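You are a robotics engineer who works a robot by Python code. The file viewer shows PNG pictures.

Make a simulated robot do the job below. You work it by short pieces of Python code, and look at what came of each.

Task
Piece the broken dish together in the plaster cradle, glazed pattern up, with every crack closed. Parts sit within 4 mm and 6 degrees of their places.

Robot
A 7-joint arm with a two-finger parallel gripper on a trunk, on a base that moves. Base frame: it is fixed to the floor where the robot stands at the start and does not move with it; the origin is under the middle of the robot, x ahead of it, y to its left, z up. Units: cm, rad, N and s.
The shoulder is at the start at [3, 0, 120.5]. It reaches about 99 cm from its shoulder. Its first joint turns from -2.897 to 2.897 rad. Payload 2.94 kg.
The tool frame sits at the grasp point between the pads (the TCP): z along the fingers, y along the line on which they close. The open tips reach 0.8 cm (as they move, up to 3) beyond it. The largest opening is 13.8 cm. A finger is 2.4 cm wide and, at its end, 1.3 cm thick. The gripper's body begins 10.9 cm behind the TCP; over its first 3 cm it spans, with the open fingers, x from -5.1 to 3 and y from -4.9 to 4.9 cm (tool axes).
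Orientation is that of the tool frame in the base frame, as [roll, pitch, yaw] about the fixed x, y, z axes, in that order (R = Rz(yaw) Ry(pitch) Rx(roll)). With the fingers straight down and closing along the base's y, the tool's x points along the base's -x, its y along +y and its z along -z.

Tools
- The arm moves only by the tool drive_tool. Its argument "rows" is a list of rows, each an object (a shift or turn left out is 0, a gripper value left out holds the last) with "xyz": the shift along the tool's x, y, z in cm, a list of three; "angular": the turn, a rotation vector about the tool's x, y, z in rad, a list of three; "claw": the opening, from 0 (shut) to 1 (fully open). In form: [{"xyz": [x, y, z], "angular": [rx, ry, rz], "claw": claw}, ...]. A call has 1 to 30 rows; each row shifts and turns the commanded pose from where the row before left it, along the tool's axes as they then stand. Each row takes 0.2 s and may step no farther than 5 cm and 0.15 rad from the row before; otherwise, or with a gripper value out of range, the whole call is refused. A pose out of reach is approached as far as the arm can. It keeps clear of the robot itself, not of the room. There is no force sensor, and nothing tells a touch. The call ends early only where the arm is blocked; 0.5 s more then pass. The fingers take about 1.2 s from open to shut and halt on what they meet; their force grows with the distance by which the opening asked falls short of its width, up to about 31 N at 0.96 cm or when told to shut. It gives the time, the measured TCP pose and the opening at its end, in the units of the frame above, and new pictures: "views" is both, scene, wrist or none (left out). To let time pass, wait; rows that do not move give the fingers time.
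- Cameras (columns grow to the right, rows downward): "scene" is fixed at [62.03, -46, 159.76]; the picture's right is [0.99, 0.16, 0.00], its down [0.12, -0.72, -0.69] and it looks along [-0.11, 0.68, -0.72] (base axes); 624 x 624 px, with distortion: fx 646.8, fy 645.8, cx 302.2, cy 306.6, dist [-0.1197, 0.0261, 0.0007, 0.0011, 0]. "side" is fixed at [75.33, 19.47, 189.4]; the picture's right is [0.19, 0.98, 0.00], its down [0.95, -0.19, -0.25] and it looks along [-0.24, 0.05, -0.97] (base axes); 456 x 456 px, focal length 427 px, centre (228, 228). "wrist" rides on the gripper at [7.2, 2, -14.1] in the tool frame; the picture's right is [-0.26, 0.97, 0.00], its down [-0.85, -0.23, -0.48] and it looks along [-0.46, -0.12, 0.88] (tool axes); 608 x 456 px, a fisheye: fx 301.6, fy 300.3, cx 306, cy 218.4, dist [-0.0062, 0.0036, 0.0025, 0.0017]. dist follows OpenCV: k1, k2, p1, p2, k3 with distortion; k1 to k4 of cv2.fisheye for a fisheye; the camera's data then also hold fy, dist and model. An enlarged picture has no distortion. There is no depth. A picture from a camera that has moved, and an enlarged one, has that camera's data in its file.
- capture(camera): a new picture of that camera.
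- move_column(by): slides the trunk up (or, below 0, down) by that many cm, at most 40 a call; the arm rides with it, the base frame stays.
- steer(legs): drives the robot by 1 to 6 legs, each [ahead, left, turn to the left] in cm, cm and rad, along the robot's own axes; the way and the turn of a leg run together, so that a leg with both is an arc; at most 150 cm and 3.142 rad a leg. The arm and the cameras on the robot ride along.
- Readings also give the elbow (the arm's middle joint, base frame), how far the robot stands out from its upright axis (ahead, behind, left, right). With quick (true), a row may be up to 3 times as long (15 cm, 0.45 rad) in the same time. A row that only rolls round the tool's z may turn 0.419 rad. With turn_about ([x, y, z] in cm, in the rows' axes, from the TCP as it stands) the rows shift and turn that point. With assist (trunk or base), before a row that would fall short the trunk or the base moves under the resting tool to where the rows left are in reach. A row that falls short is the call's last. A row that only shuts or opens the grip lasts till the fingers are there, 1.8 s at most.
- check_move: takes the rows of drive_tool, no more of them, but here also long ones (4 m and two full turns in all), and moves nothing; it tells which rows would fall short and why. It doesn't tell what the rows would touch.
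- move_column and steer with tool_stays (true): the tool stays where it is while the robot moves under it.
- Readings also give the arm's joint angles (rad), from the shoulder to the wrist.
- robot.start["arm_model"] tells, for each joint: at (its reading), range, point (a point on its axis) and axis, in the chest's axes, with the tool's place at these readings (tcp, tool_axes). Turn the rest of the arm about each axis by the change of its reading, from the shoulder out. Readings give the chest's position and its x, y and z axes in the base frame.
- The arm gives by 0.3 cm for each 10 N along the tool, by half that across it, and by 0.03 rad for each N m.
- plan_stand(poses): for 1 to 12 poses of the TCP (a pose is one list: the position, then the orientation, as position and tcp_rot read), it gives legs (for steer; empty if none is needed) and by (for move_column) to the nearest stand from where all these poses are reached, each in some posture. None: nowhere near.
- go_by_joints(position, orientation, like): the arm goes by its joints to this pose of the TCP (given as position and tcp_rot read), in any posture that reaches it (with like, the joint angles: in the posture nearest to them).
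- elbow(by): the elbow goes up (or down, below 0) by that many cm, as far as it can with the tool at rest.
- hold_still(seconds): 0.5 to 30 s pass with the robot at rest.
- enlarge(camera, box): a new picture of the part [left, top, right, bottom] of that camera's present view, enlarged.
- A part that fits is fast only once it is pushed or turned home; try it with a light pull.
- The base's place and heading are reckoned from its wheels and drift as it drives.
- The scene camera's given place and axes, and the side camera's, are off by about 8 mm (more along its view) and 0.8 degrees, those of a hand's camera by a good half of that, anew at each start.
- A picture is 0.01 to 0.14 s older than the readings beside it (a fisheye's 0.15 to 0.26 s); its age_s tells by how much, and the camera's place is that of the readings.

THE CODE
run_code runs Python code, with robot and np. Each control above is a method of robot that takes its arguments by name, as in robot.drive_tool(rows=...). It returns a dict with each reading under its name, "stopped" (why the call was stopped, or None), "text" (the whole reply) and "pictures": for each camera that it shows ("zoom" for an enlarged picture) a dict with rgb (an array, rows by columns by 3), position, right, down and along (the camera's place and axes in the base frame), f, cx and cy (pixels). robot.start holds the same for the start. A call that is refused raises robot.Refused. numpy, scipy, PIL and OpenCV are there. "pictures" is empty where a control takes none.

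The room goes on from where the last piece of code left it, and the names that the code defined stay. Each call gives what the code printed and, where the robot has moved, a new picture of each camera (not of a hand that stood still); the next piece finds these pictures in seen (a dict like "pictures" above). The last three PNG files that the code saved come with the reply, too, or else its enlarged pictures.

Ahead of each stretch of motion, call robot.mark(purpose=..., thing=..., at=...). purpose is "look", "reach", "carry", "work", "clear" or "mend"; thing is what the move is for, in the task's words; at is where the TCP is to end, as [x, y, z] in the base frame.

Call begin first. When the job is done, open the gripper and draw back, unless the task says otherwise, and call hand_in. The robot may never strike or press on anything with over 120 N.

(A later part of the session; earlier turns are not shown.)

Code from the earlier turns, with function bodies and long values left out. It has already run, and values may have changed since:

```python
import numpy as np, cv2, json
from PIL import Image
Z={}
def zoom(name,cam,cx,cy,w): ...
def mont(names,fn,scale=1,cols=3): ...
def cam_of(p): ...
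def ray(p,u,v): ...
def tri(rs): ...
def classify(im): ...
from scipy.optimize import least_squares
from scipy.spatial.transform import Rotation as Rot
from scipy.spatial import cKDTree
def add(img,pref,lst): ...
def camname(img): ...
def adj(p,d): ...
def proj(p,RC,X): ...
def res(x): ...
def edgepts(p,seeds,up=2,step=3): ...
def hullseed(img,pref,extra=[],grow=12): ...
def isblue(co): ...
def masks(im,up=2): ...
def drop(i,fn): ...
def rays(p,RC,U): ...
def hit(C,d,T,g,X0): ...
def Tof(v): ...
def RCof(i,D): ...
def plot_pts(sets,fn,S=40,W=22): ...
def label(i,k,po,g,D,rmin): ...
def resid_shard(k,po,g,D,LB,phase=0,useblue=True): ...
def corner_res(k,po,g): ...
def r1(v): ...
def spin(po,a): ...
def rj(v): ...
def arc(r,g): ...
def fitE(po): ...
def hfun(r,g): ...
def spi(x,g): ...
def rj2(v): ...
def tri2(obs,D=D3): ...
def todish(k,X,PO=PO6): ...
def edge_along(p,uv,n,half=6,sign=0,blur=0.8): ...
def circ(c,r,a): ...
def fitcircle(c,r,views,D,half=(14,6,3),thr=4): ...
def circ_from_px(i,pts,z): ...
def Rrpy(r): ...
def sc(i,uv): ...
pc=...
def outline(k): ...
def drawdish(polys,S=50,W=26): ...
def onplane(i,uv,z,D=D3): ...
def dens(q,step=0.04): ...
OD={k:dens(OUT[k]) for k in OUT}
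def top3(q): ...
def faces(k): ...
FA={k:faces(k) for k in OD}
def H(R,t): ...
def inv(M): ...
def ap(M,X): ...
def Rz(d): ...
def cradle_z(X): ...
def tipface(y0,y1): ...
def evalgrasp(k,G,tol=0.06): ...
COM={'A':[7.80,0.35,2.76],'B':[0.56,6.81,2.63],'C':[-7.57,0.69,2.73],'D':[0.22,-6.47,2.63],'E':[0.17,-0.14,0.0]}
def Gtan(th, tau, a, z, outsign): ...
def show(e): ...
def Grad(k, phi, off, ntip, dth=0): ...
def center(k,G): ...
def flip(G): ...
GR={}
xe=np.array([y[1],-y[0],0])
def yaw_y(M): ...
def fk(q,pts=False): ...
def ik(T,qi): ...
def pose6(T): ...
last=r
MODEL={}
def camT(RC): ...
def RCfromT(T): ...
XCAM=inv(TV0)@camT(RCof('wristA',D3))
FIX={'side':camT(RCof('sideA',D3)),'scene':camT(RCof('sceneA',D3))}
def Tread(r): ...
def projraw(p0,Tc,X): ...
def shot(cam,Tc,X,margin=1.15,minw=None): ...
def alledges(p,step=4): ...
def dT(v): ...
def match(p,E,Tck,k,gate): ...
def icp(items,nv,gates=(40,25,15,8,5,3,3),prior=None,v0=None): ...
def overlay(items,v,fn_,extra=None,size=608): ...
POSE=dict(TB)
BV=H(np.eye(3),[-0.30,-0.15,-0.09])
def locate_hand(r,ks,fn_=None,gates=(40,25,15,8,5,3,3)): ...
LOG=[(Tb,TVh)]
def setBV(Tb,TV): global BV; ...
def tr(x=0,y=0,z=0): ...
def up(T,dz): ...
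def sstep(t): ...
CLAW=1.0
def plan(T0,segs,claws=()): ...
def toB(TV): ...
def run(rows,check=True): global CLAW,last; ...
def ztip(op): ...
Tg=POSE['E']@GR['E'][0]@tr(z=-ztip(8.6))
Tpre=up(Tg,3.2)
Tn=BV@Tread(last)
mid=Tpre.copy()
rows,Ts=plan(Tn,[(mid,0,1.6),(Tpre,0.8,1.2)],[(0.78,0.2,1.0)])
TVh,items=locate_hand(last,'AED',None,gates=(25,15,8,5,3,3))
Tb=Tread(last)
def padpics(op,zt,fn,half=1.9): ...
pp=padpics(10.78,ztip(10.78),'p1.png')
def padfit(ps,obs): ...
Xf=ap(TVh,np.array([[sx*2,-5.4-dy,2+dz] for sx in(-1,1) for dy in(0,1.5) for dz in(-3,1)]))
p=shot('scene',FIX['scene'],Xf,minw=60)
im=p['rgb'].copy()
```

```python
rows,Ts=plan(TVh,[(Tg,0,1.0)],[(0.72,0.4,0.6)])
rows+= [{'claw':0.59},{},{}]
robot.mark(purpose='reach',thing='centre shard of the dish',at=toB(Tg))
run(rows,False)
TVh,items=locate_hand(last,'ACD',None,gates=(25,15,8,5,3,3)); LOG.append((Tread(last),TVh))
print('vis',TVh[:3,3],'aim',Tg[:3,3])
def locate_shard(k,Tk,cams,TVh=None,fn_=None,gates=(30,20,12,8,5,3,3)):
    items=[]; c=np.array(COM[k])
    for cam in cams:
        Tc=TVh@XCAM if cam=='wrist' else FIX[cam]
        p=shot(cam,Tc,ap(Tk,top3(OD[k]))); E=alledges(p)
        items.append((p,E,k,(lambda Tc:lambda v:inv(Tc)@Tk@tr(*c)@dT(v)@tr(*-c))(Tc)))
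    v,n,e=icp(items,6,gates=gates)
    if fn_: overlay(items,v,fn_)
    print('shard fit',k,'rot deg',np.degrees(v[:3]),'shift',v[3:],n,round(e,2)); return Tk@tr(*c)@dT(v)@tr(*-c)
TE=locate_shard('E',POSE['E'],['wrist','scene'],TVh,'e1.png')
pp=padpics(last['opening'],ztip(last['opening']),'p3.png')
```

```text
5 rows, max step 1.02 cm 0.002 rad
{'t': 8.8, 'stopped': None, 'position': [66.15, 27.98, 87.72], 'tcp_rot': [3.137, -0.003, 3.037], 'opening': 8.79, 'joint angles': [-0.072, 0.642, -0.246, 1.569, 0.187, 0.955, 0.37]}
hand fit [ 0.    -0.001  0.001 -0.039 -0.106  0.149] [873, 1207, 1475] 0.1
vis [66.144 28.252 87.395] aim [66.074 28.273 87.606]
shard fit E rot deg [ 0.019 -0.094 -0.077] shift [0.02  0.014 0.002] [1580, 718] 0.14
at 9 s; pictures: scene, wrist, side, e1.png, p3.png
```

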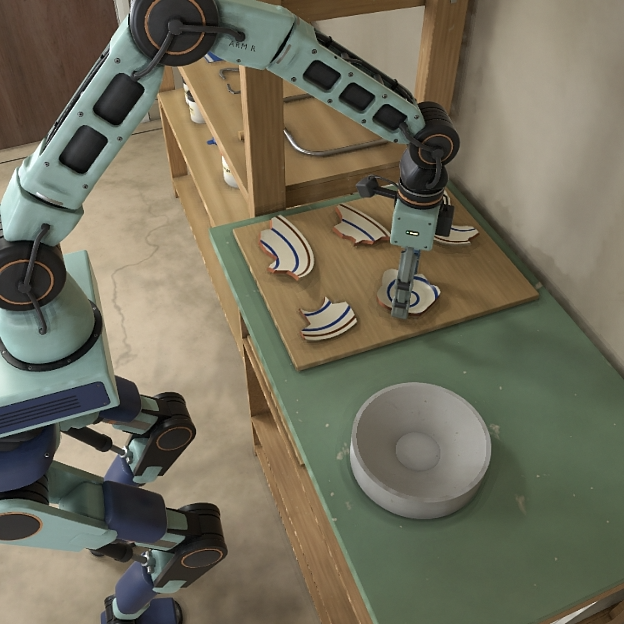

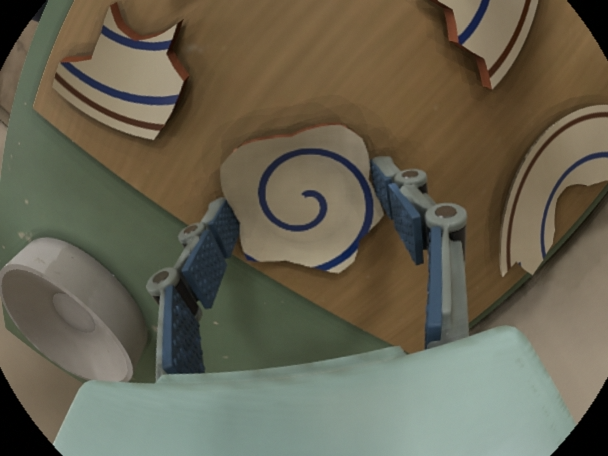

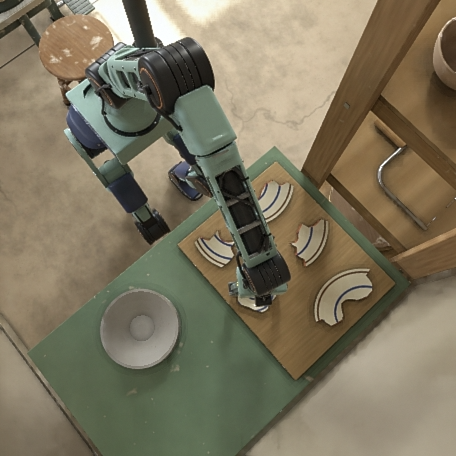

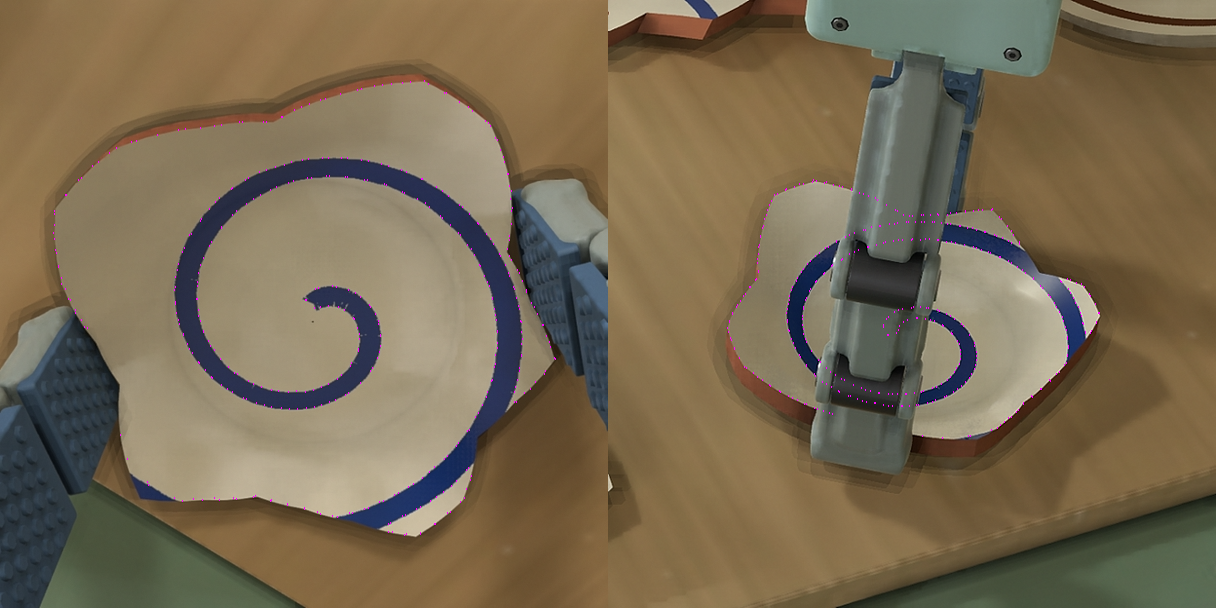

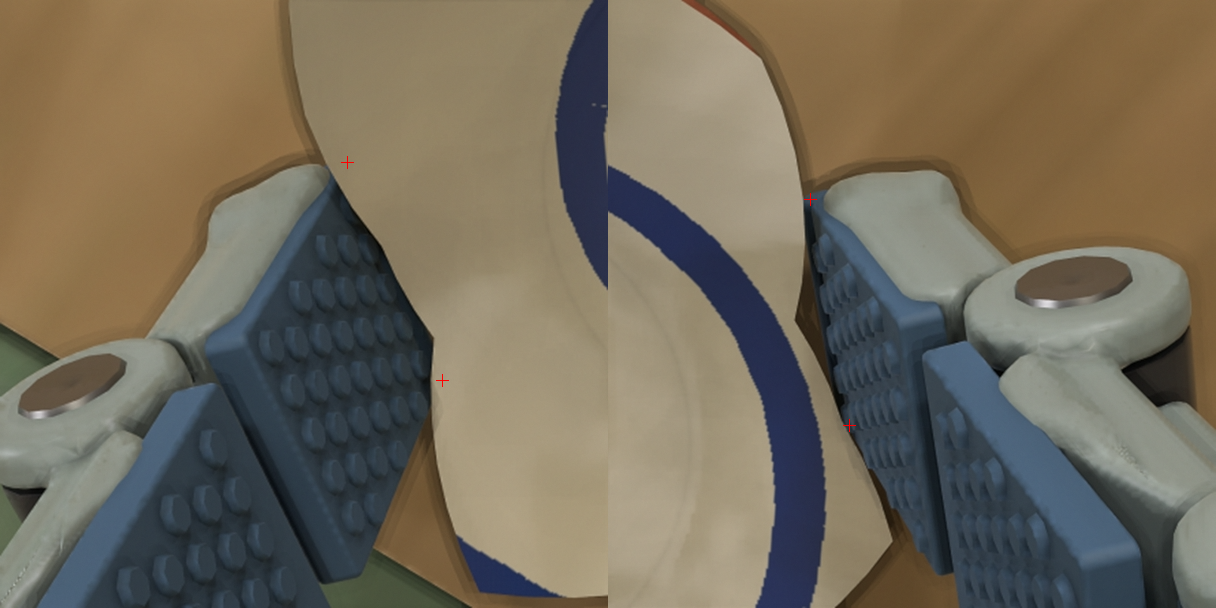

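```python
Tcmd=Tpre@inv(LOG[1][1])@Tg
print('cmd',Tcmd[:3,3],'vis',TVh[:3,3])
PSI=-63; TC=H(Rz(PSI),[69.807,-0.26,85.09])
INH=inv(TVh)@TE          # dish frame in the tool frame
def fingerpts(op,zt=None):
    zt=ztip(op) if zt is None else zt
    F=np.vstack([tipface(op/2,op/2+1.3),tipface(-op/2-1.3,-op/2)]); F[:,2]=zt; return F
def crad_clear(Ttool,op):
    F=ap(inv(TC)@Ttool,fingerpts(op)); return (F[:,2]-cradle_z(F)).min()
Tseat=TC@inv(INH); print([round(crad_clear(Tseat,o),2) for o in(8.79,9.1,9.4,10)])
Thov=up(Tseat,2.5)
a=up(Tcmd,8.5); b=Thov.copy(); b[2,3]=a[2,3]
rows,Ts=plan(Tcmd,[(a,0,1.2),(b,0.5,2.8),(Thov,2.7,1.2)])
for T in Ts: 
    X=ap(T@INH,FA['E']); d=ap(inv(TC),X); print(T[:3,3].round(1),round((d[:,2]-cradle_z(d)).min(),1),end=' | ')
print(robot.check_move(rows=rows)['text'])
```

```text
cmd [66.007 28.306 87.497] vis [66.144 28.252 87.395]
[np.float64(-0.8), np.float64(-0.83), np.float64(-0.85), np.float64(-0.88)]
20 rows, max step 3.28 cm 0.166 rad
[66.  28.3 88.1] 10.2 | [66.  28.3 89.6] 11.8 | [66.  28.2 91.7] 13.9 | [66.1 27.5 93.9] 16.0 | [66.3 26.1 95.4] 17.6 | [66.5 24.  96. ] 18.1 | [66.9 21.5 96. ] 18.1 | [67.2 18.6 96. ] 18.1 | [67.6 15.4 96. ] 18.1 | [68.1 12.1 96. ] 5.7 | [68.5  9.  96. ] 5.9 | [68.8  6.  96. ] 5.7 | [69.1  3.5 96. ] 5.7 | [69.4  1.5 95.9] 6.7 | [69.6  0.  95.2] 6.8 | [69.7 -0.7 93.9] 6.0 | [69.7 -0.8 92.5] 4.6 | [69.7 -0.8 91.2] 3.3 | [69.7 -0.8 90.5] 2.6 | [69.7 -0.8 90.4] 2.5 | every row is in reach
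at 9 s; pictures: scene, wrist, side
```

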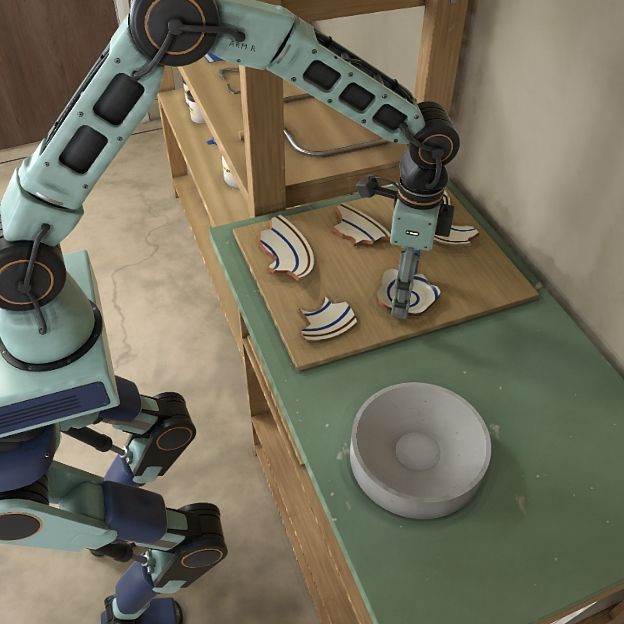

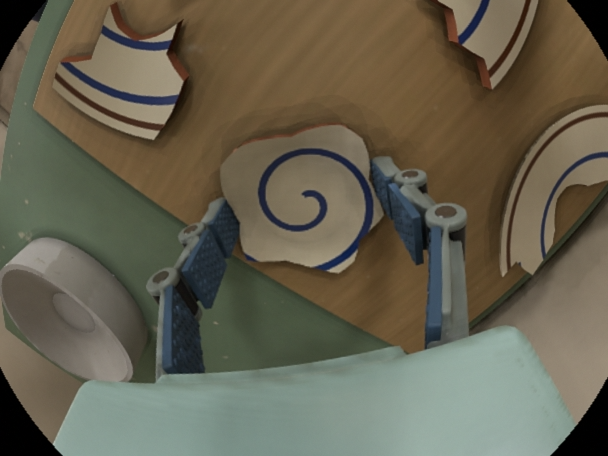

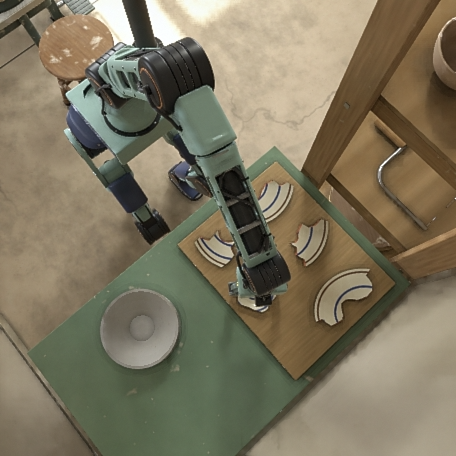

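```python
a=up(Tcmd,7.5); b=Thov.copy(); b[2,3]=a[2,3]
rows,Ts=plan(Tcmd,[(a,0,1.2),(b,0.4,3.3),(Thov,3.0,1.2)])
robot.mark(purpose='carry',thing='centre shard of the dish',at=toB(up(Tseat,0.85)))
run(rows,False); Tcmd=Thov
TE=locate_shard('E',Thov@INH,['scene','side'],None,'e2.png')
TVh=TE@inv(INH); print('vis',TVh[:3,3],'aim',Thov[:3,3],np.degrees(Rot.from_matrix(TVh[:3,:3]@Thov[:3,:3].T).as_rotvec()))
TE2=locate_shard('E',TE,['wrist'],TVh,'e3.png')
```

```text
21 rows, max step 2.78 cm 0.140 rad
{'t': 13.5, 'stopped': None, 'position': [69.66, -1.02, 90.32], 'tcp_rot': [3.135, 0.001, -1.774], 'opening': 8.79, 'joint angles': [0.621, 0.592, -0.037, 1.546, 0.024, 1.012, -1.532]}
shard fit E rot deg [-0.045  0.15  -0.176] shift [ 0.093  0.094 -0.17 ] [1132, 326] 0.16
vis [69.815 -0.816 90.195] aim [69.684 -0.77  90.366] [ 0.113  0.108 -0.176]
shard fit E rot deg [ 0.162 -0.135 -0.101] shift [ 0.003 -0.006  0.005] [1300] 0.17
at 13 s; pictures: scene, wrist, side, e2.png, e3.png
```

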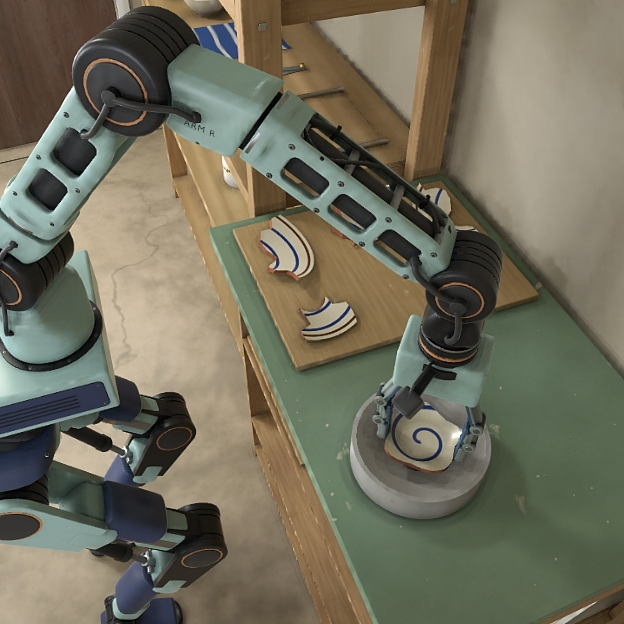

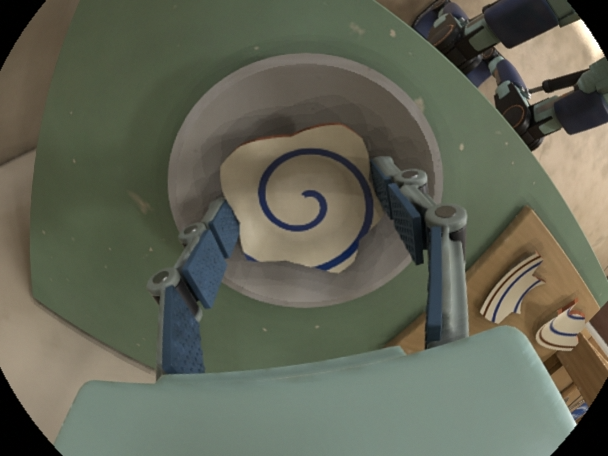

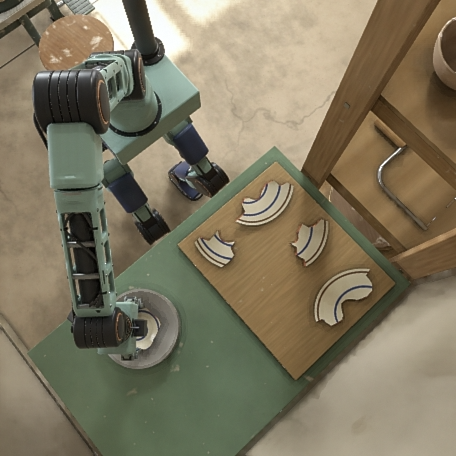

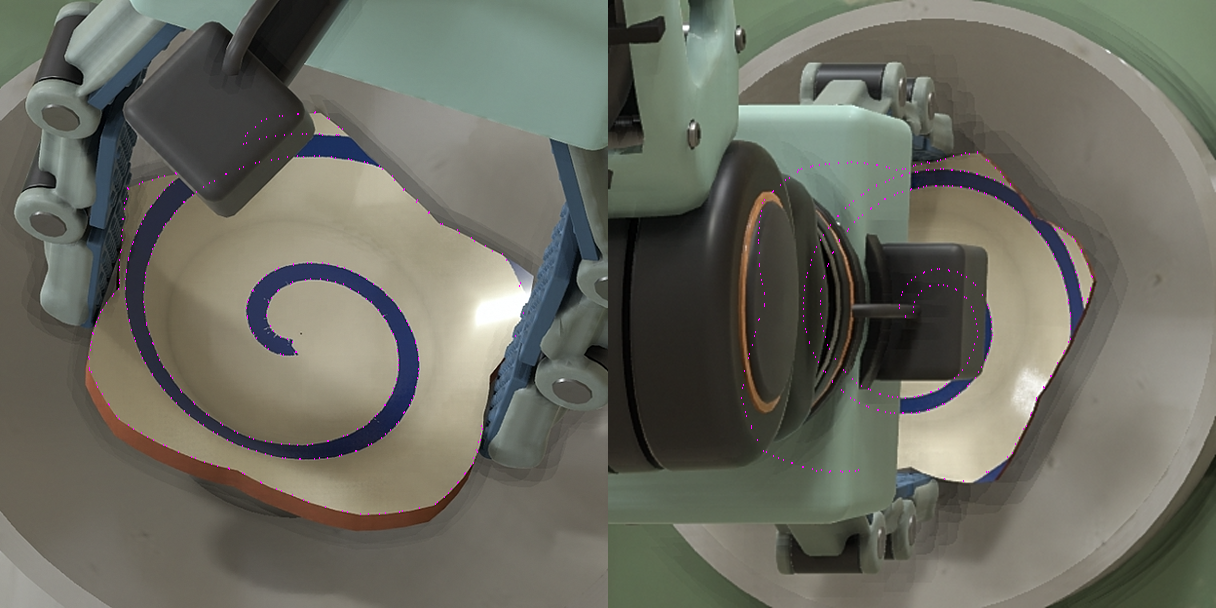

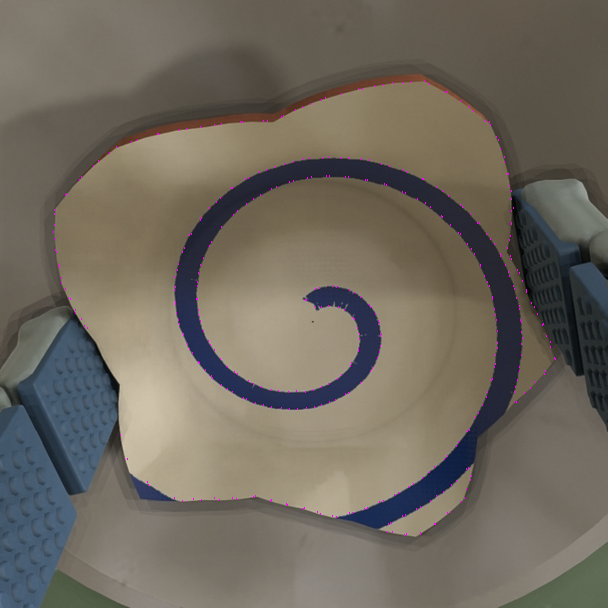

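```python
Trel=up(Tseat,0.80)
rows,Ts=plan(TVh,[(Trel,0,1.0)])
rows+=[{}]
robot.mark(purpose='carry',thing='centre shard of the dish',at=toB(Trel))
run(rows+[{'claw':0.635},{'claw':0.67},{'claw':0.70},{}],False); Tcmd=Trel
TE=locate_shard('E',TC,['scene','side'],None,'e4.png')
d=inv(TC)@TE; print('E in cradle',d[:3,3],np.degrees(Rot.from_matrix(d[:3,:3]).as_rotvec()))
POSE['E']=TE
```

```text
5 rows, max step 0.47 cm 0.001 rad
{'t': 15.7, 'stopped': None, 'position': [69.48, -1.04, 89.01], 'tcp_rot': [3.136, 0.0, -1.766], 'opening': 9.68, 'joint angles': [0.623, 0.602, -0.033, 1.573, 0.023, 0.972, -1.539]}
shard fit E rot deg [0.211 0.323 0.216] shift [-0.075  0.063  0.017] [1255, 383] 0.15
E in cradle [-0.076  0.063  0.018] [0.211 0.323 0.216]
at 16 s; pictures: scene, wrist, side, e4.png
```

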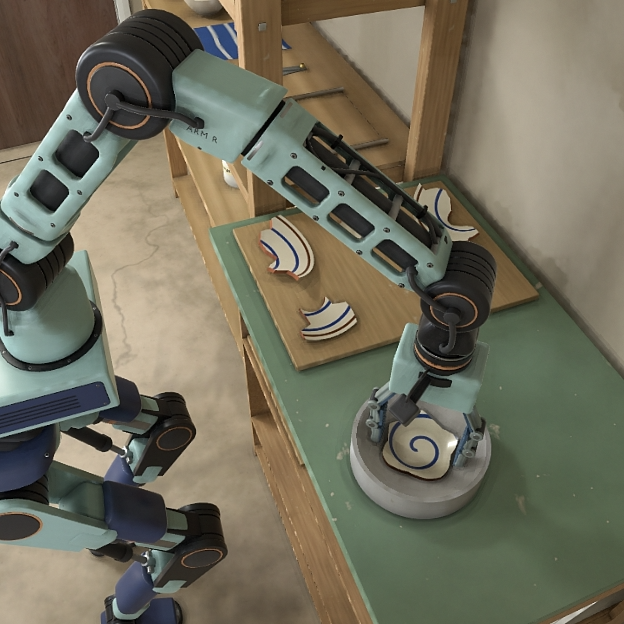

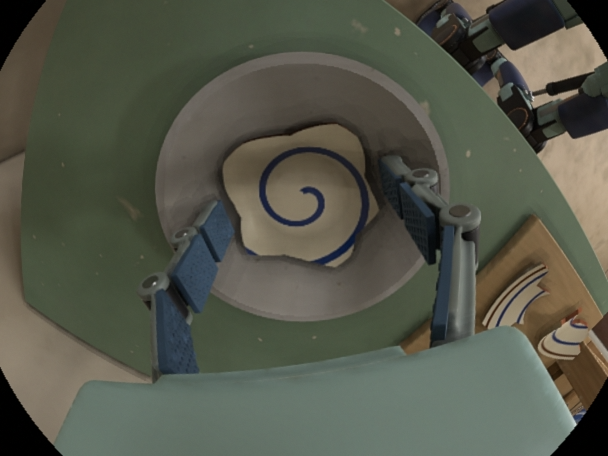

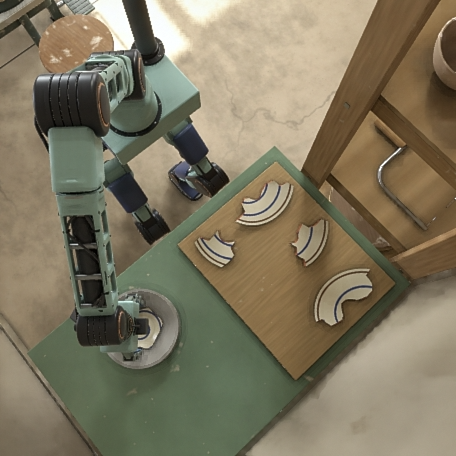

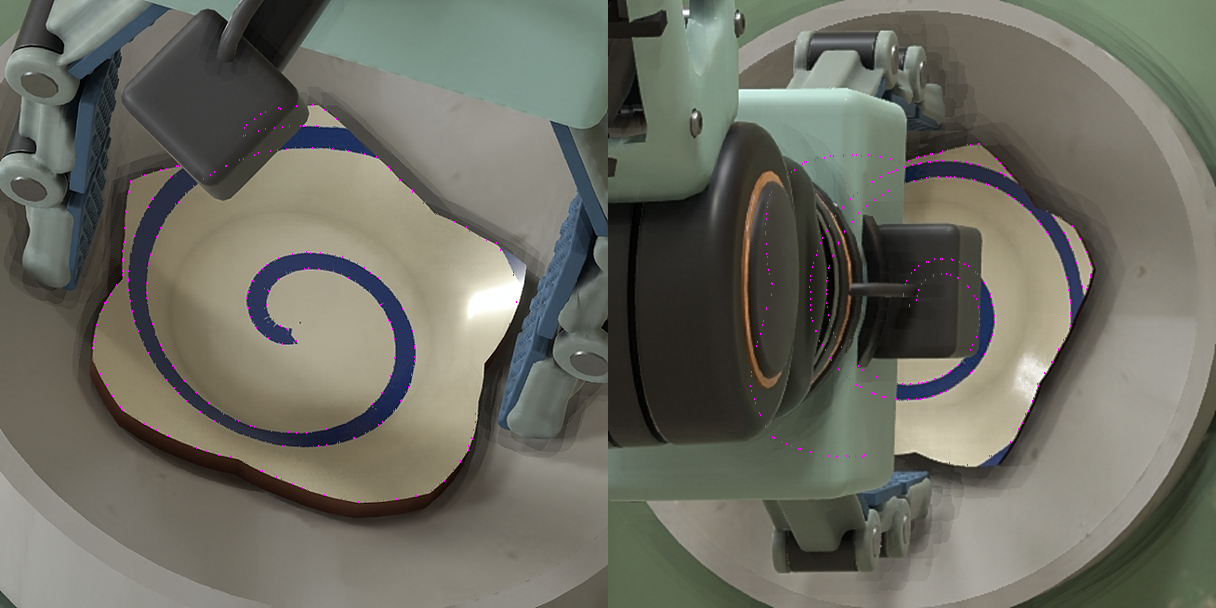

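```python
TVh,items=locate_hand(last,'E',None,gates=(30,20,12,8,5,3,3)); print('vis',TVh[:3,3],'aim',Tcmd[:3,3])
TVh=Tcmd.copy()
k='A'; G,w=GR[k]
Tg=POSE[k]@G@tr(z=-ztip(w)); Tpre=Tg@tr(z=-2.5)
a=up(TVh,6.5); b=Tg@tr(z=-7.5)
rows,Ts=plan(TVh,[(a,0,1.0),(b,0.4,2.2),(Tpre,2.0,1.0)],[(0.81,0.6,1.0)])
print([round(crad_clear(T,9.7 if j<3 else 11.2),1) for j,T in enumerate(Ts)])
robot.mark(purpose='clear',thing='centre shard of the dish',at=toB(Ts[2]))
robot.mark(purpose='reach',thing='smallest rim shard of the dish',at=toB(Tg))
run(rows); Tcmd=Tpre
TVh,items=locate_hand(last,'AB','h2.png',gates=(30,20,12,8,5,3,3)); print('vis',TVh[:3,3],'aim',Tcmd[:3,3],np.degrees(Rot.from_matrix(TVh[:3,:3]@Tcmd[:3,:3].T).as_rotvec()))
TE=locate_shard('E',POSE['E'],['scene','side'],None,'e4.png'); POSE['E']=TE
d=inv(TC)@TE; print('E in cradle',d[:3,3],np.degrees(Rot.from_matrix(d[:3,:3]).as_rotvec()))
```

```text
hand fit [-0.001  0.001 -0.004  0.134  0.03   0.081] [1575] 0.16
vis [69.583 -0.763 88.754] aim [69.684 -0.77  88.666]
15 rows, max step 3.50 cm 0.121 rad
[np.float64(0.6), np.float64(2.2), np.float64(4.0), np.float64(5.1), np.float64(5.6), np.float64(5.8), np.float64(5.0), np.float64(17.4), np.float64(17.2), np.float64(17.1), np.float64(16.5), np.float64(15.2), np.float64(13.7), np.float64(12.5), np.float64(12.0)]
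check: every row is in reach
{'t': 19.0, 'stopped': None, 'position': [55.21, 19.51, 89.67], 'tcp_rot': [3.082, 0.102, -0.936], 'opening': 11.2, 'joint angles': [0.438, 0.36, 0.241, 1.974, -0.01, 0.908, -1.909]}
hand fit [-0.005  0.004  0.    -0.012  0.212 -0.282] [1785, 1543] 0.11
vis [55.086 19.687 89.789] aim [55.255 19.718 89.469] [-0.488  0.042 -0.099]
shard fit E rot deg [-0.021  0.03  -0.058] shift [-0.002 -0.    -0.   ] [1391, 850] 0.13
E in cradle [-0.077  0.063  0.018] [0.189 0.353 0.158]
at 19 s; pictures: scene, wrist, side, h2.png, e4.png
```

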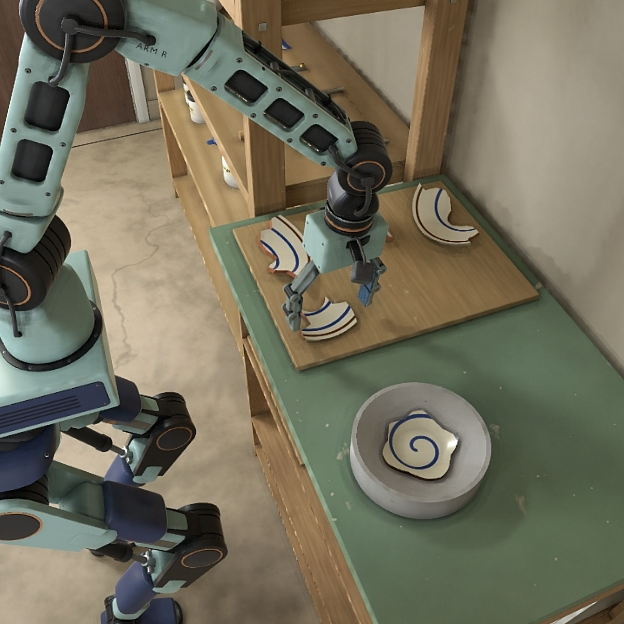

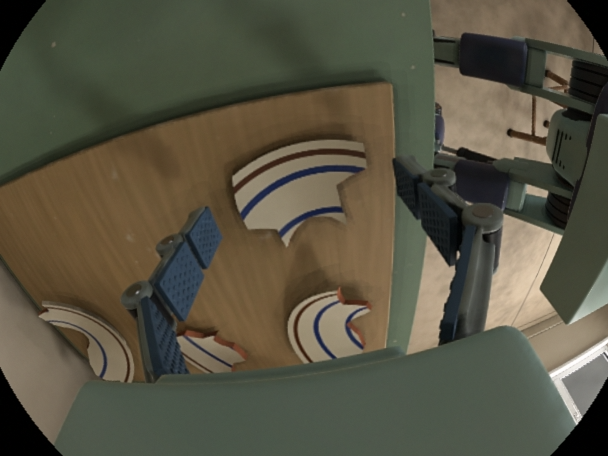

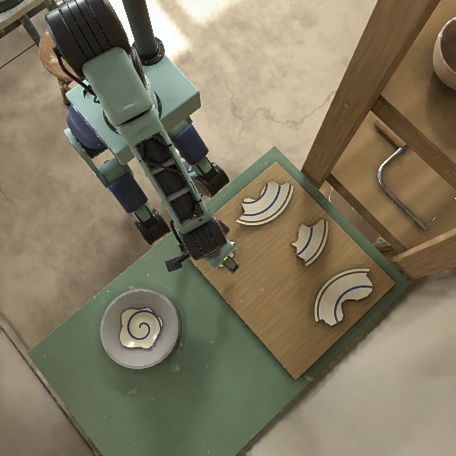

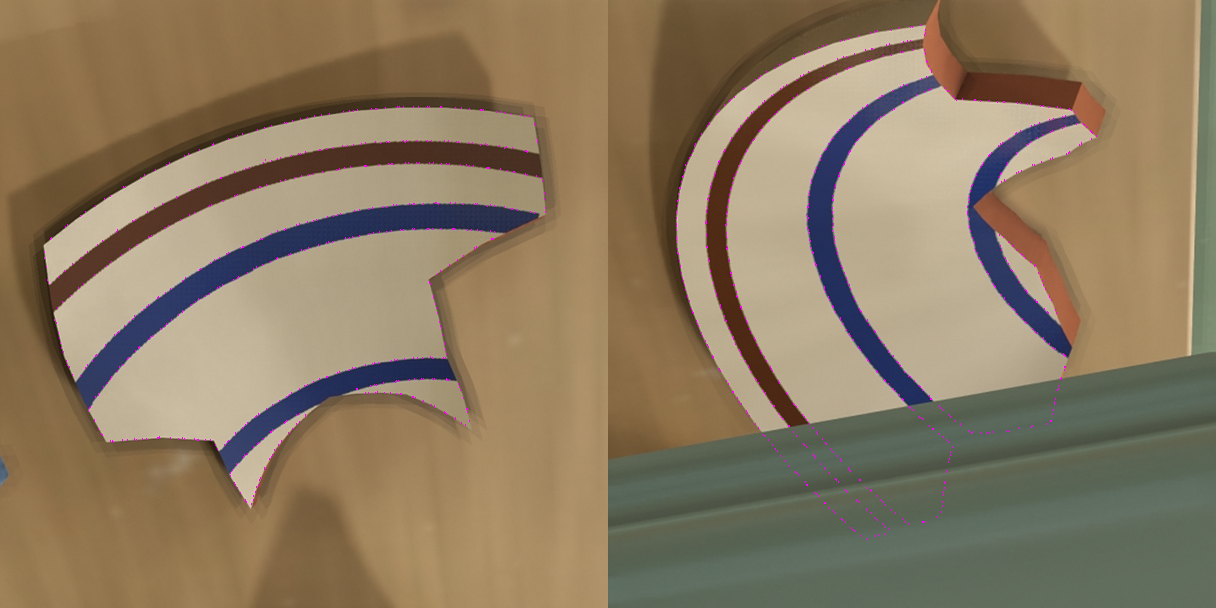

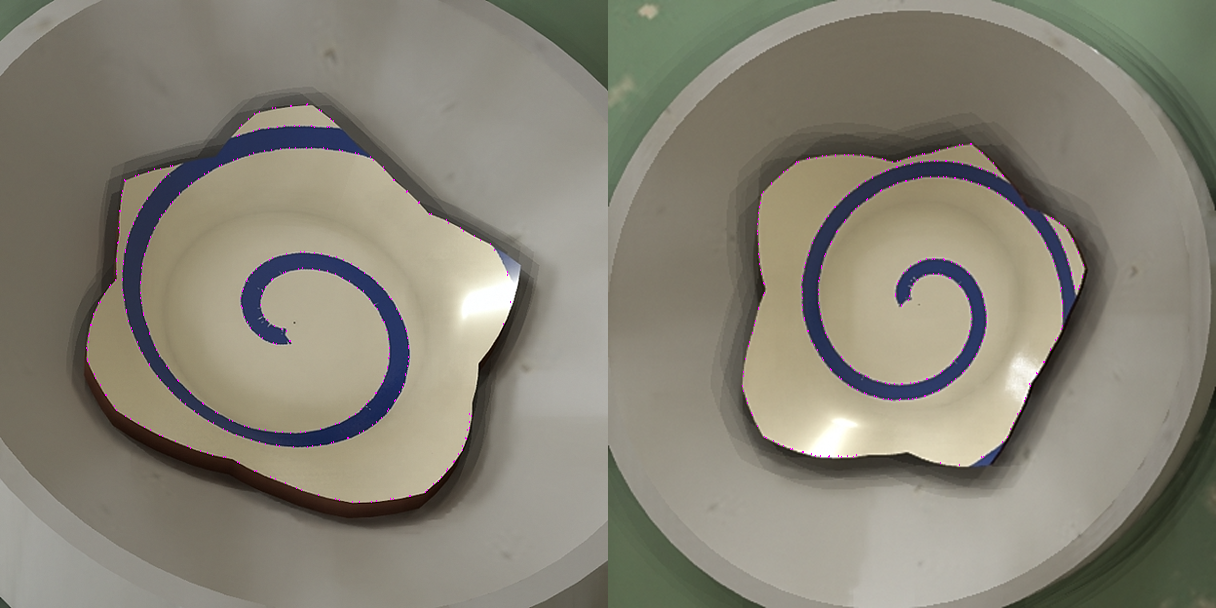

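```python
c=robot.capture(camera='wrist'); print(c['text'][:200],c['pictures']['wrist']['age_s'])
TVh2,items=locate_hand(last,'AB',None,gates=(30,20,12,8,5,3,3)); print('vis',TVh2[:3,3])
last=robot.hold_still(seconds=0.5); print(last['t'],last['position'],last['joint angles'],last['chest position'],last['trunk travel left (down, up)'])
TVh2,items=locate_hand(last,'AB',None,gates=(30,20,12,8,5,3,3)); print('vis',TVh2[:3,3],'aim',Tcmd[:3,3])
```

```text
taken 0.235
hand fit [-0.005  0.004  0.    -0.012  0.213 -0.282] [1785, 1539] 0.11
vis [55.086 19.687 89.789]
19.5 [55.2, 19.5, 89.7] [0.44, 0.36, 0.243, 1.974, -0.012, 0.909, -1.916] [13.57, 5.45, 105.49] [-27.5, 17.9]
hand fit [-0.004  0.004  0.007  0.047  0.154  0.065] [1806, 1509] 0.12
vis [55.121 19.68  89.465] aim [55.255 19.718 89.469]
at 20 s; pictures: scene, wrist, side, 085_zoom.png, 087_zoom.png, 088_zoom.png
```

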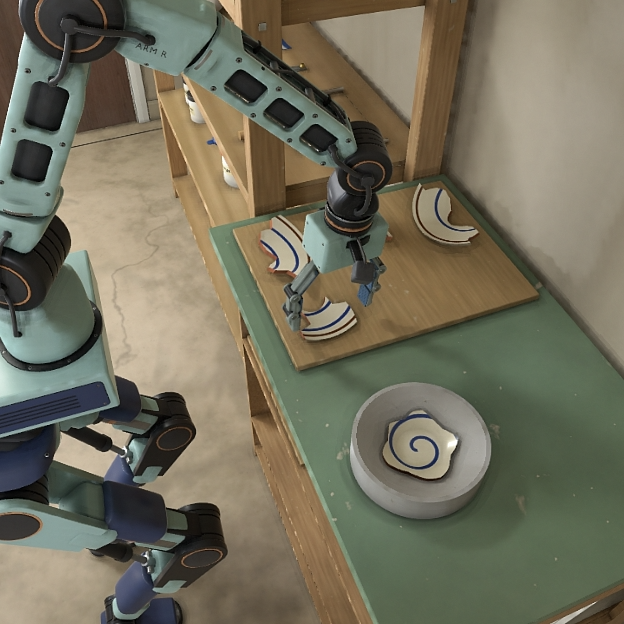

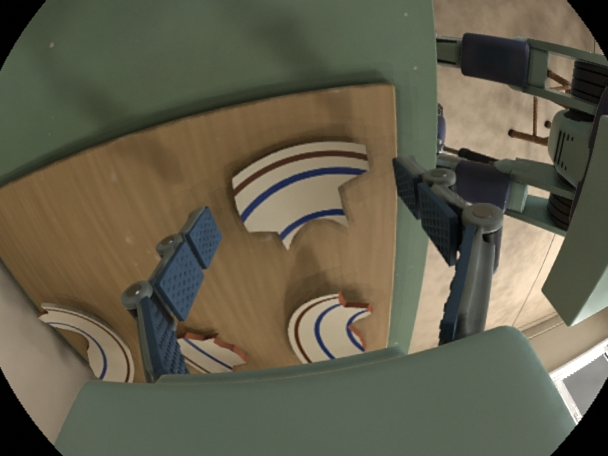

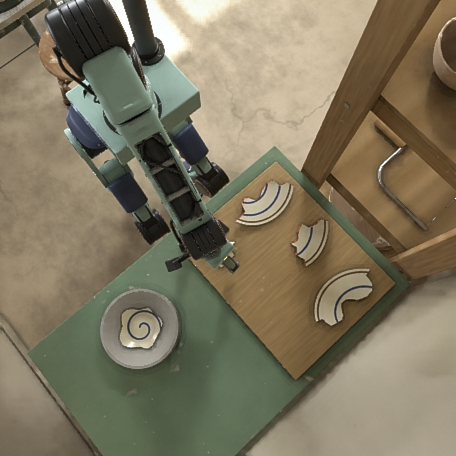

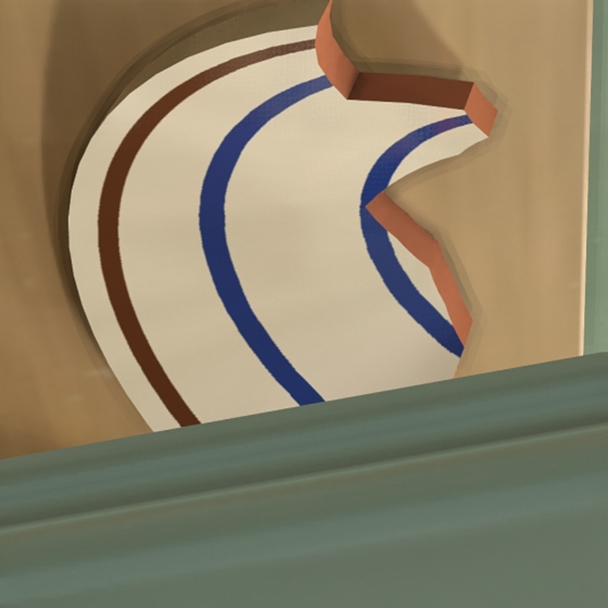

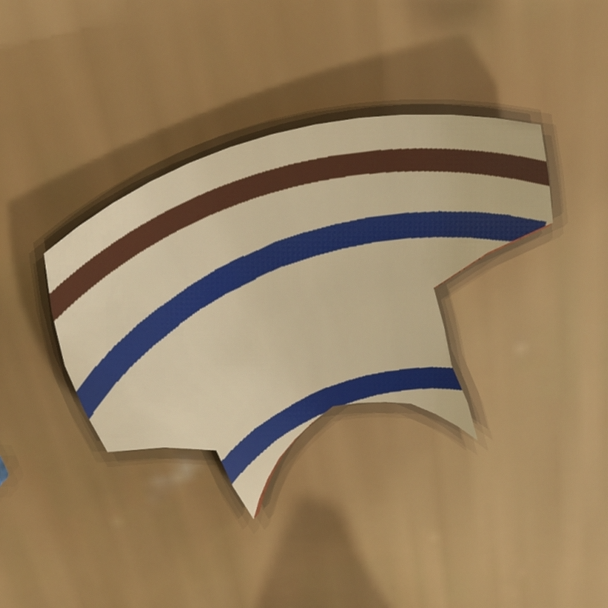

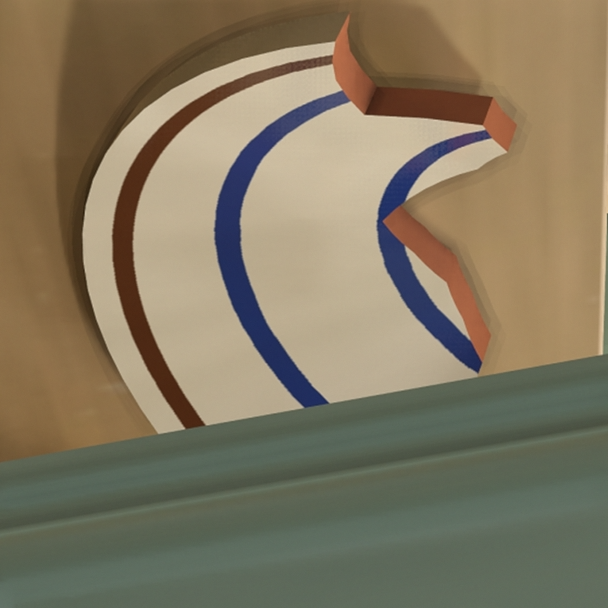

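```python
TVh=TVh2; setBV(Tread(last),TVh)
rows,Ts=plan(TVh,[(Tg,0,1.0)],[(0.75,0.4,0.6)])
rows+=[{'claw':0.63},{},{}]
robot.mark(purpose='reach',thing='smallest rim shard of the dish',at=toB(Tg))
run(rows,False); Tcmd=Tg
def hand_vis(Tg,ks,fn_=None,gates=(25,15,8,5,3,3)):
    items=[]
    for k in ks:
        p=shot('wrist',Tg@XCAM,ap(POSE[k],top3(OD[k]))); E=alledges(p)
        items.append((p,E,k,(lambda k:lambda v:inv(Tg@dT(v)@XCAM)@POSE[k])(k)))
    v,n,e=icp(items,6,gates=gates)
    if fn_: overlay(items,v,fn_)
    print('hand fit: rot',np.degrees(v[:3]),'shift(tool)',v[3:],n,round(e,2)); return Tg@dT(v)
TVh=hand_vis(Tcmd,'BCD')
TA=locate_shard('A',POSE['A'],['wrist','scene'],TVh,'a1.png')
INH=inv(TVh)@TA
def grasp_report(k,INH,op):
    G=inv(INH)@tr(z=ztip(op)); print(show(evalgrasp(k,G)))
grasp_report('A',INH,last['opening'])
```

```text
5 rows, max step 0.77 cm 0.002 rad
{'t': 21.7, 'stopped': None, 'position': [54.9, 19.65, 87.28], 'tcp_rot': [3.084, 0.109, -0.929], 'opening': 9.43, 'joint angles': [0.435, 0.403, 0.241, 1.997, -0.017, 0.845, -1.913]}
hand fit: rot [-0.181  0.056 -0.372] shift(tool) [-0.079  0.006 -0.011] [1144, 125, 539] 0.13
shard fit A rot deg [-0.304 -0.053 -0.07 ] shift [ 0.001 -0.013 -0.006] [1670, 1021] 0.1
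{'w': 9.43, 'mid': -0.0, 'board': 0.32, 'crad': 0.23, 'hx': [0.12, 1.2], 'lx': [-1.2, -0.0], 'hz': [-0.55, -0.0], 'lz': [-0.53, -0.01], 'com': [-0.57, -0.43, 0.31]}
at 22 s; pictures: scene, wrist, side, a1.png
```

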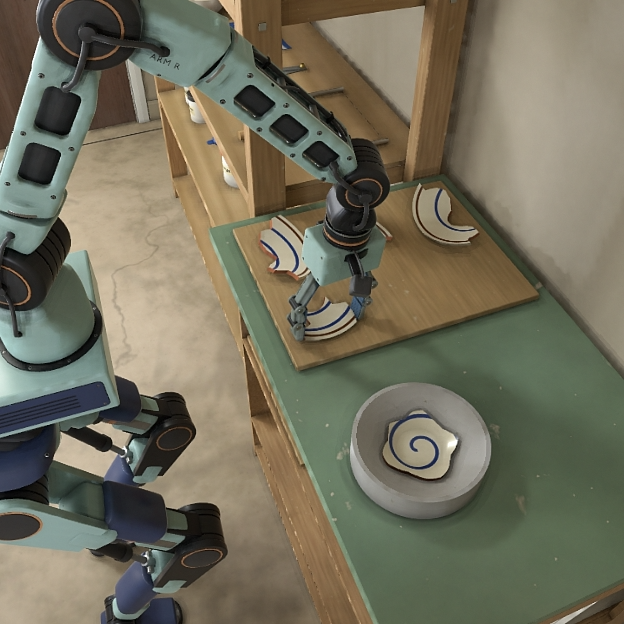

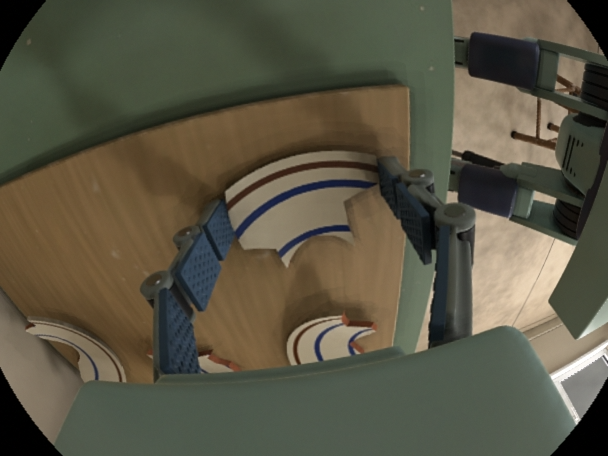

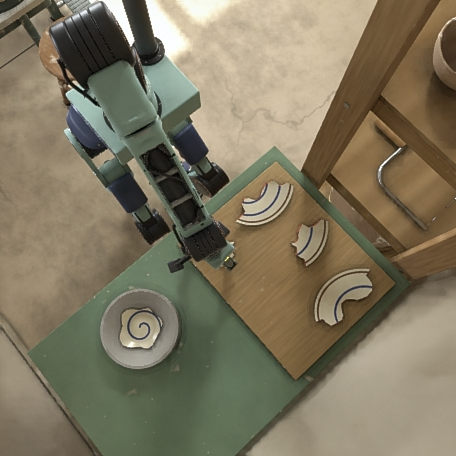

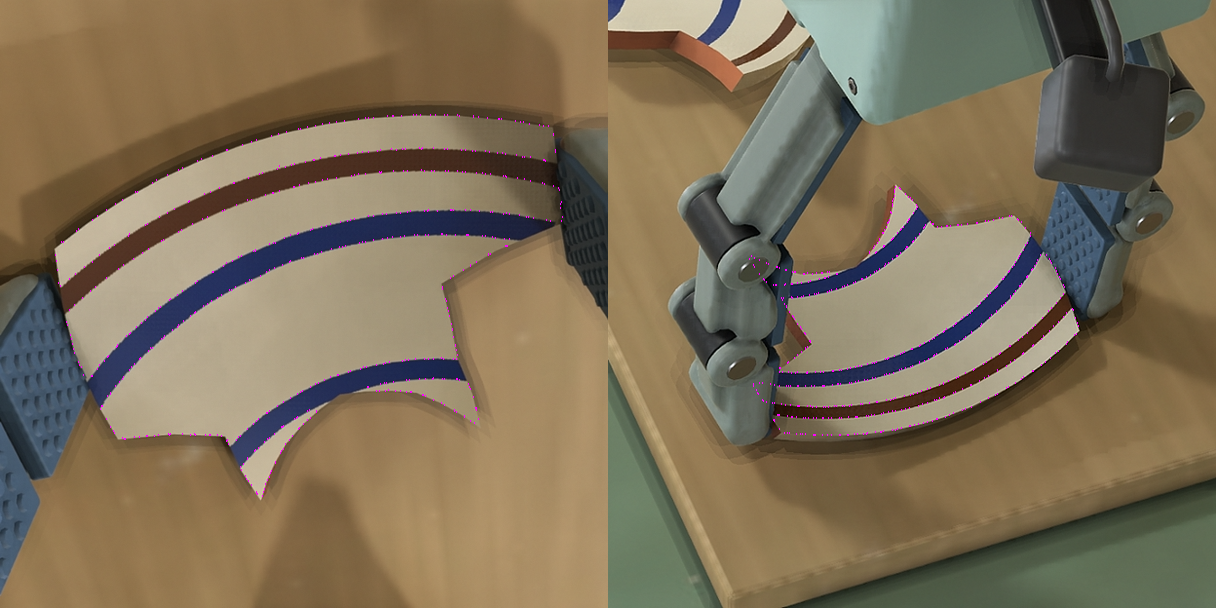

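```python
EDG={}
for k in 'ABCDE':
    M=MODEL[k]; d,_=cKDTree(OD[k]).query(M[:,:2]); r=np.hypot(M[:,0],M[:,1]); m=(d<0.08)&(r<10.35)
    n=np.c_[M[m,4],-M[m,3]]; n/=np.linalg.norm(n,axis=1)[:,None]; n*=np.sign((n*M[m,6:8]).sum(1))[:,None]
    EDG[k]=(M[m,:2],n)
PAIRS=['AB','BC','CD','DA','AE','BE','CE','DE']
def gaps(Ts,pairs=PAIRS,gate=0.3):
    """Ts: dish->common frame; signed gap across each crack, in plan view"""
    out={}
    for a,b in pairs:
        if a not in Ts or b not in Ts: continue
        m0=cKDTree(np.c_[EDG[b][0],-0.3*EDG[b][1]]).query(np.c_[EDG[a][0],0.3*EDG[a][1]]); ok=m0[0]<0.22
        pa=ap(Ts[a],top3(EDG[a][0][ok])); pb=ap(Ts[b],top3(EDG[b][0][m0[1][ok]])); na=EDG[a][1][ok]@Ts[a][:2,:2].T
        out[a+b]=(((pb-pa)[:,:2]*na).sum(1),(pb-pa)[:,2])
    return out
def f(v):
    Ts={k:H(Rz(v[j]),[0,0,0]) for j,k in enumerate('ABCD')}; Ts['E']=np.eye(4)
    return np.concatenate([g[0]-v[4] for g in gaps(Ts).values()])
so=least_squares(f,np.zeros(5),loss='soft_l1',f_scale=0.03); print(so.x)
YAW=dict(zip('ABCD',so.x[:4])); YAW['E']=0
print({p:(round(float(np.mean(g[0])),3),round(float(np.std(g[0])),3)) for p,g in gaps({k:H(Rz(YAW[k]),[0,0,0]) for k in YAW}).items()})
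d=inv(TC)@POSE['E']; yE=np.degrees(Rot.from_matrix(d[:3,:3]).as_rotvec())[2]
TC=TC@H(Rz(yE),[0,0,0])
def seat(k): return TC@H(Rz(YAW[k]),[0,0,0])
def outdir(k):
    c=np.array(COM[k]); c[2]=0; return TC[:3,:3]@(c/np.linalg.norm(c))
Tseat=seat('A')@inv(INH); o=outdir('A')
Thov=tr(*(o*0.6+[0,0,1.6]))@Tseat
a=up(Tcmd,9.0); b=up(Thov,4.5)
rows,Ts=plan(TVh,[(a,0,1.4),(b,0.5,2.6),(Thov,2.6,1.0)])
def shard_clear(T,k):
    d=ap(inv(TC)@T,FA[k]); return (d[:,2]-cradle_z(d)).min()
print([round(float(shard_clear(T@INH,'A')),1) for T in Ts]); print([round(float(crad_clear(T,9.43)),1) for T in Ts])
```

```text
[2.008 1.585 1.76  1.714 0.056]
{'AB': (0.053, 0.017), 'BC': (0.053, 0.01), 'CD': (0.052, 0.013), 'DA': (0.044, 0.018), 'AE': (0.065, 0.017), 'BE': (0.062, 0.022), 'CE': (0.063, 0.017), 'DE': (0.053, 0.016)}
18 rows, max step 3.91 cm 0.067 rad
[9.2, 10.5, 12.3, 14.2, 16.0, 17.1, 17.4, 17.2, 6.0, 4.3, 5.9, 7.2, 7.1, 5.9, 4.3, 2.8, 1.7, 1.2]
[9.5, 10.8, 12.6, 14.6, 16.5, 17.8, 18.3, 18.4, 6.1, 6.3, 7.1, 7.2, 6.7, 5.9, 4.8, 3.4, 2.3, 1.8]
at 22 s; pictures: none, as the robot has not moved
```

```python
robot.mark(purpose='carry',thing='smallest rim shard of the dish',at=toB(Tseat))
run(rows+[{},{}]); Tcmd=Thov
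def joint_fit(held,Tg,INH,fixed,cams=('wrist','scene','side'),fn_=None,gates=(30,20,12,8,5,3,3)):
    """hand pose and the held shard's pose in the hand, from all cameras"""
    c=np.array(COM[held]); items=[]
    Th=lambda v:Tg@dT(v[:6]); Ih=lambda v:INH@tr(*c)@dT(v[6:])@tr(*-c)
    for cam in cams:
        Tc=Tg@XCAM if cam=='wrist' else FIX[cam]
        p=shot(cam,Tc,ap(Tg@INH,top3(OD[held]))); E=alledges(p)
        if cam=='wrist':
            items.append((p,E,held,lambda v:inv(XCAM)@Ih(v)))
            for k in fixed:
                p=shot(cam,Tc,ap(POSE[k],top3(OD[k]))); E=alledges(p)
                items.append((p,E,k,(lambda k:lambda v:inv(Th(v)@XCAM)@POSE[k])(k)))
        else: items.append((p,E,held,(lambda Tc:lambda v:inv(Tc)@Th(v)@Ih(v))(Tc)))
    v,n,e=icp(items,12,gates=gates)
    if fn_: overlay(items,v,fn_)
    print('hand: rot',np.degrees(v[:3]),'shift',v[3:6],'| in hand: rot',np.degrees(v[6:9]),'shift',v[9:],n,round(e,2))
    return Th(v),Ih(v)
def seat_err(k,T):
    d=inv(seat(k))@T; c=np.array(COM[k]); e=ap(d,c)-c; o=c/np.hypot(*c[:2]); o[2]=0; t=np.array([-o[1],o[0],0]); w=np.degrees(Rot.from_matrix(d[:3,:3]).as_rotvec())
    print(f'{k}: out {e@o:.2f} along {e@t:.2f} up {e[2]:.2f} cm | roll {w@o:.2f} pitch {w@t:.2f} yaw {w[2]:.2f} deg | max {np.linalg.norm(ap(d,FA[k])-FA[k],axis=1).max():.2f}')
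TVh,INH=joint_fit('A',Tcmd,INH,'E',fn_='a2.png'); seat_err('A',TVh@INH)
```

```text
check: every row is in reach
{'t': 25.8, 'stopped': None, 'position': [73.2, -7.42, 92.09], 'tcp_rot': [-3.138, -0.433, -1.093], 'opening': 9.43, 'joint angles': [0.541, 0.543, -0.054, 1.655, -0.49, 0.764, -1.806]}
hand: rot [-0.062  0.138  0.146] shift [-0.117  0.162  0.118] | in hand: rot [0.058 0.108 0.013] shift [-0.001  0.004 -0.008] [1578, 1370, 1025, 319] 0.12
A: out 0.54 along -0.18 up 1.44 cm | roll 0.06 pitch -0.03 yaw -0.15 deg | max 1.55
at 26 s; pictures: scene, wrist, side, a2.png
```

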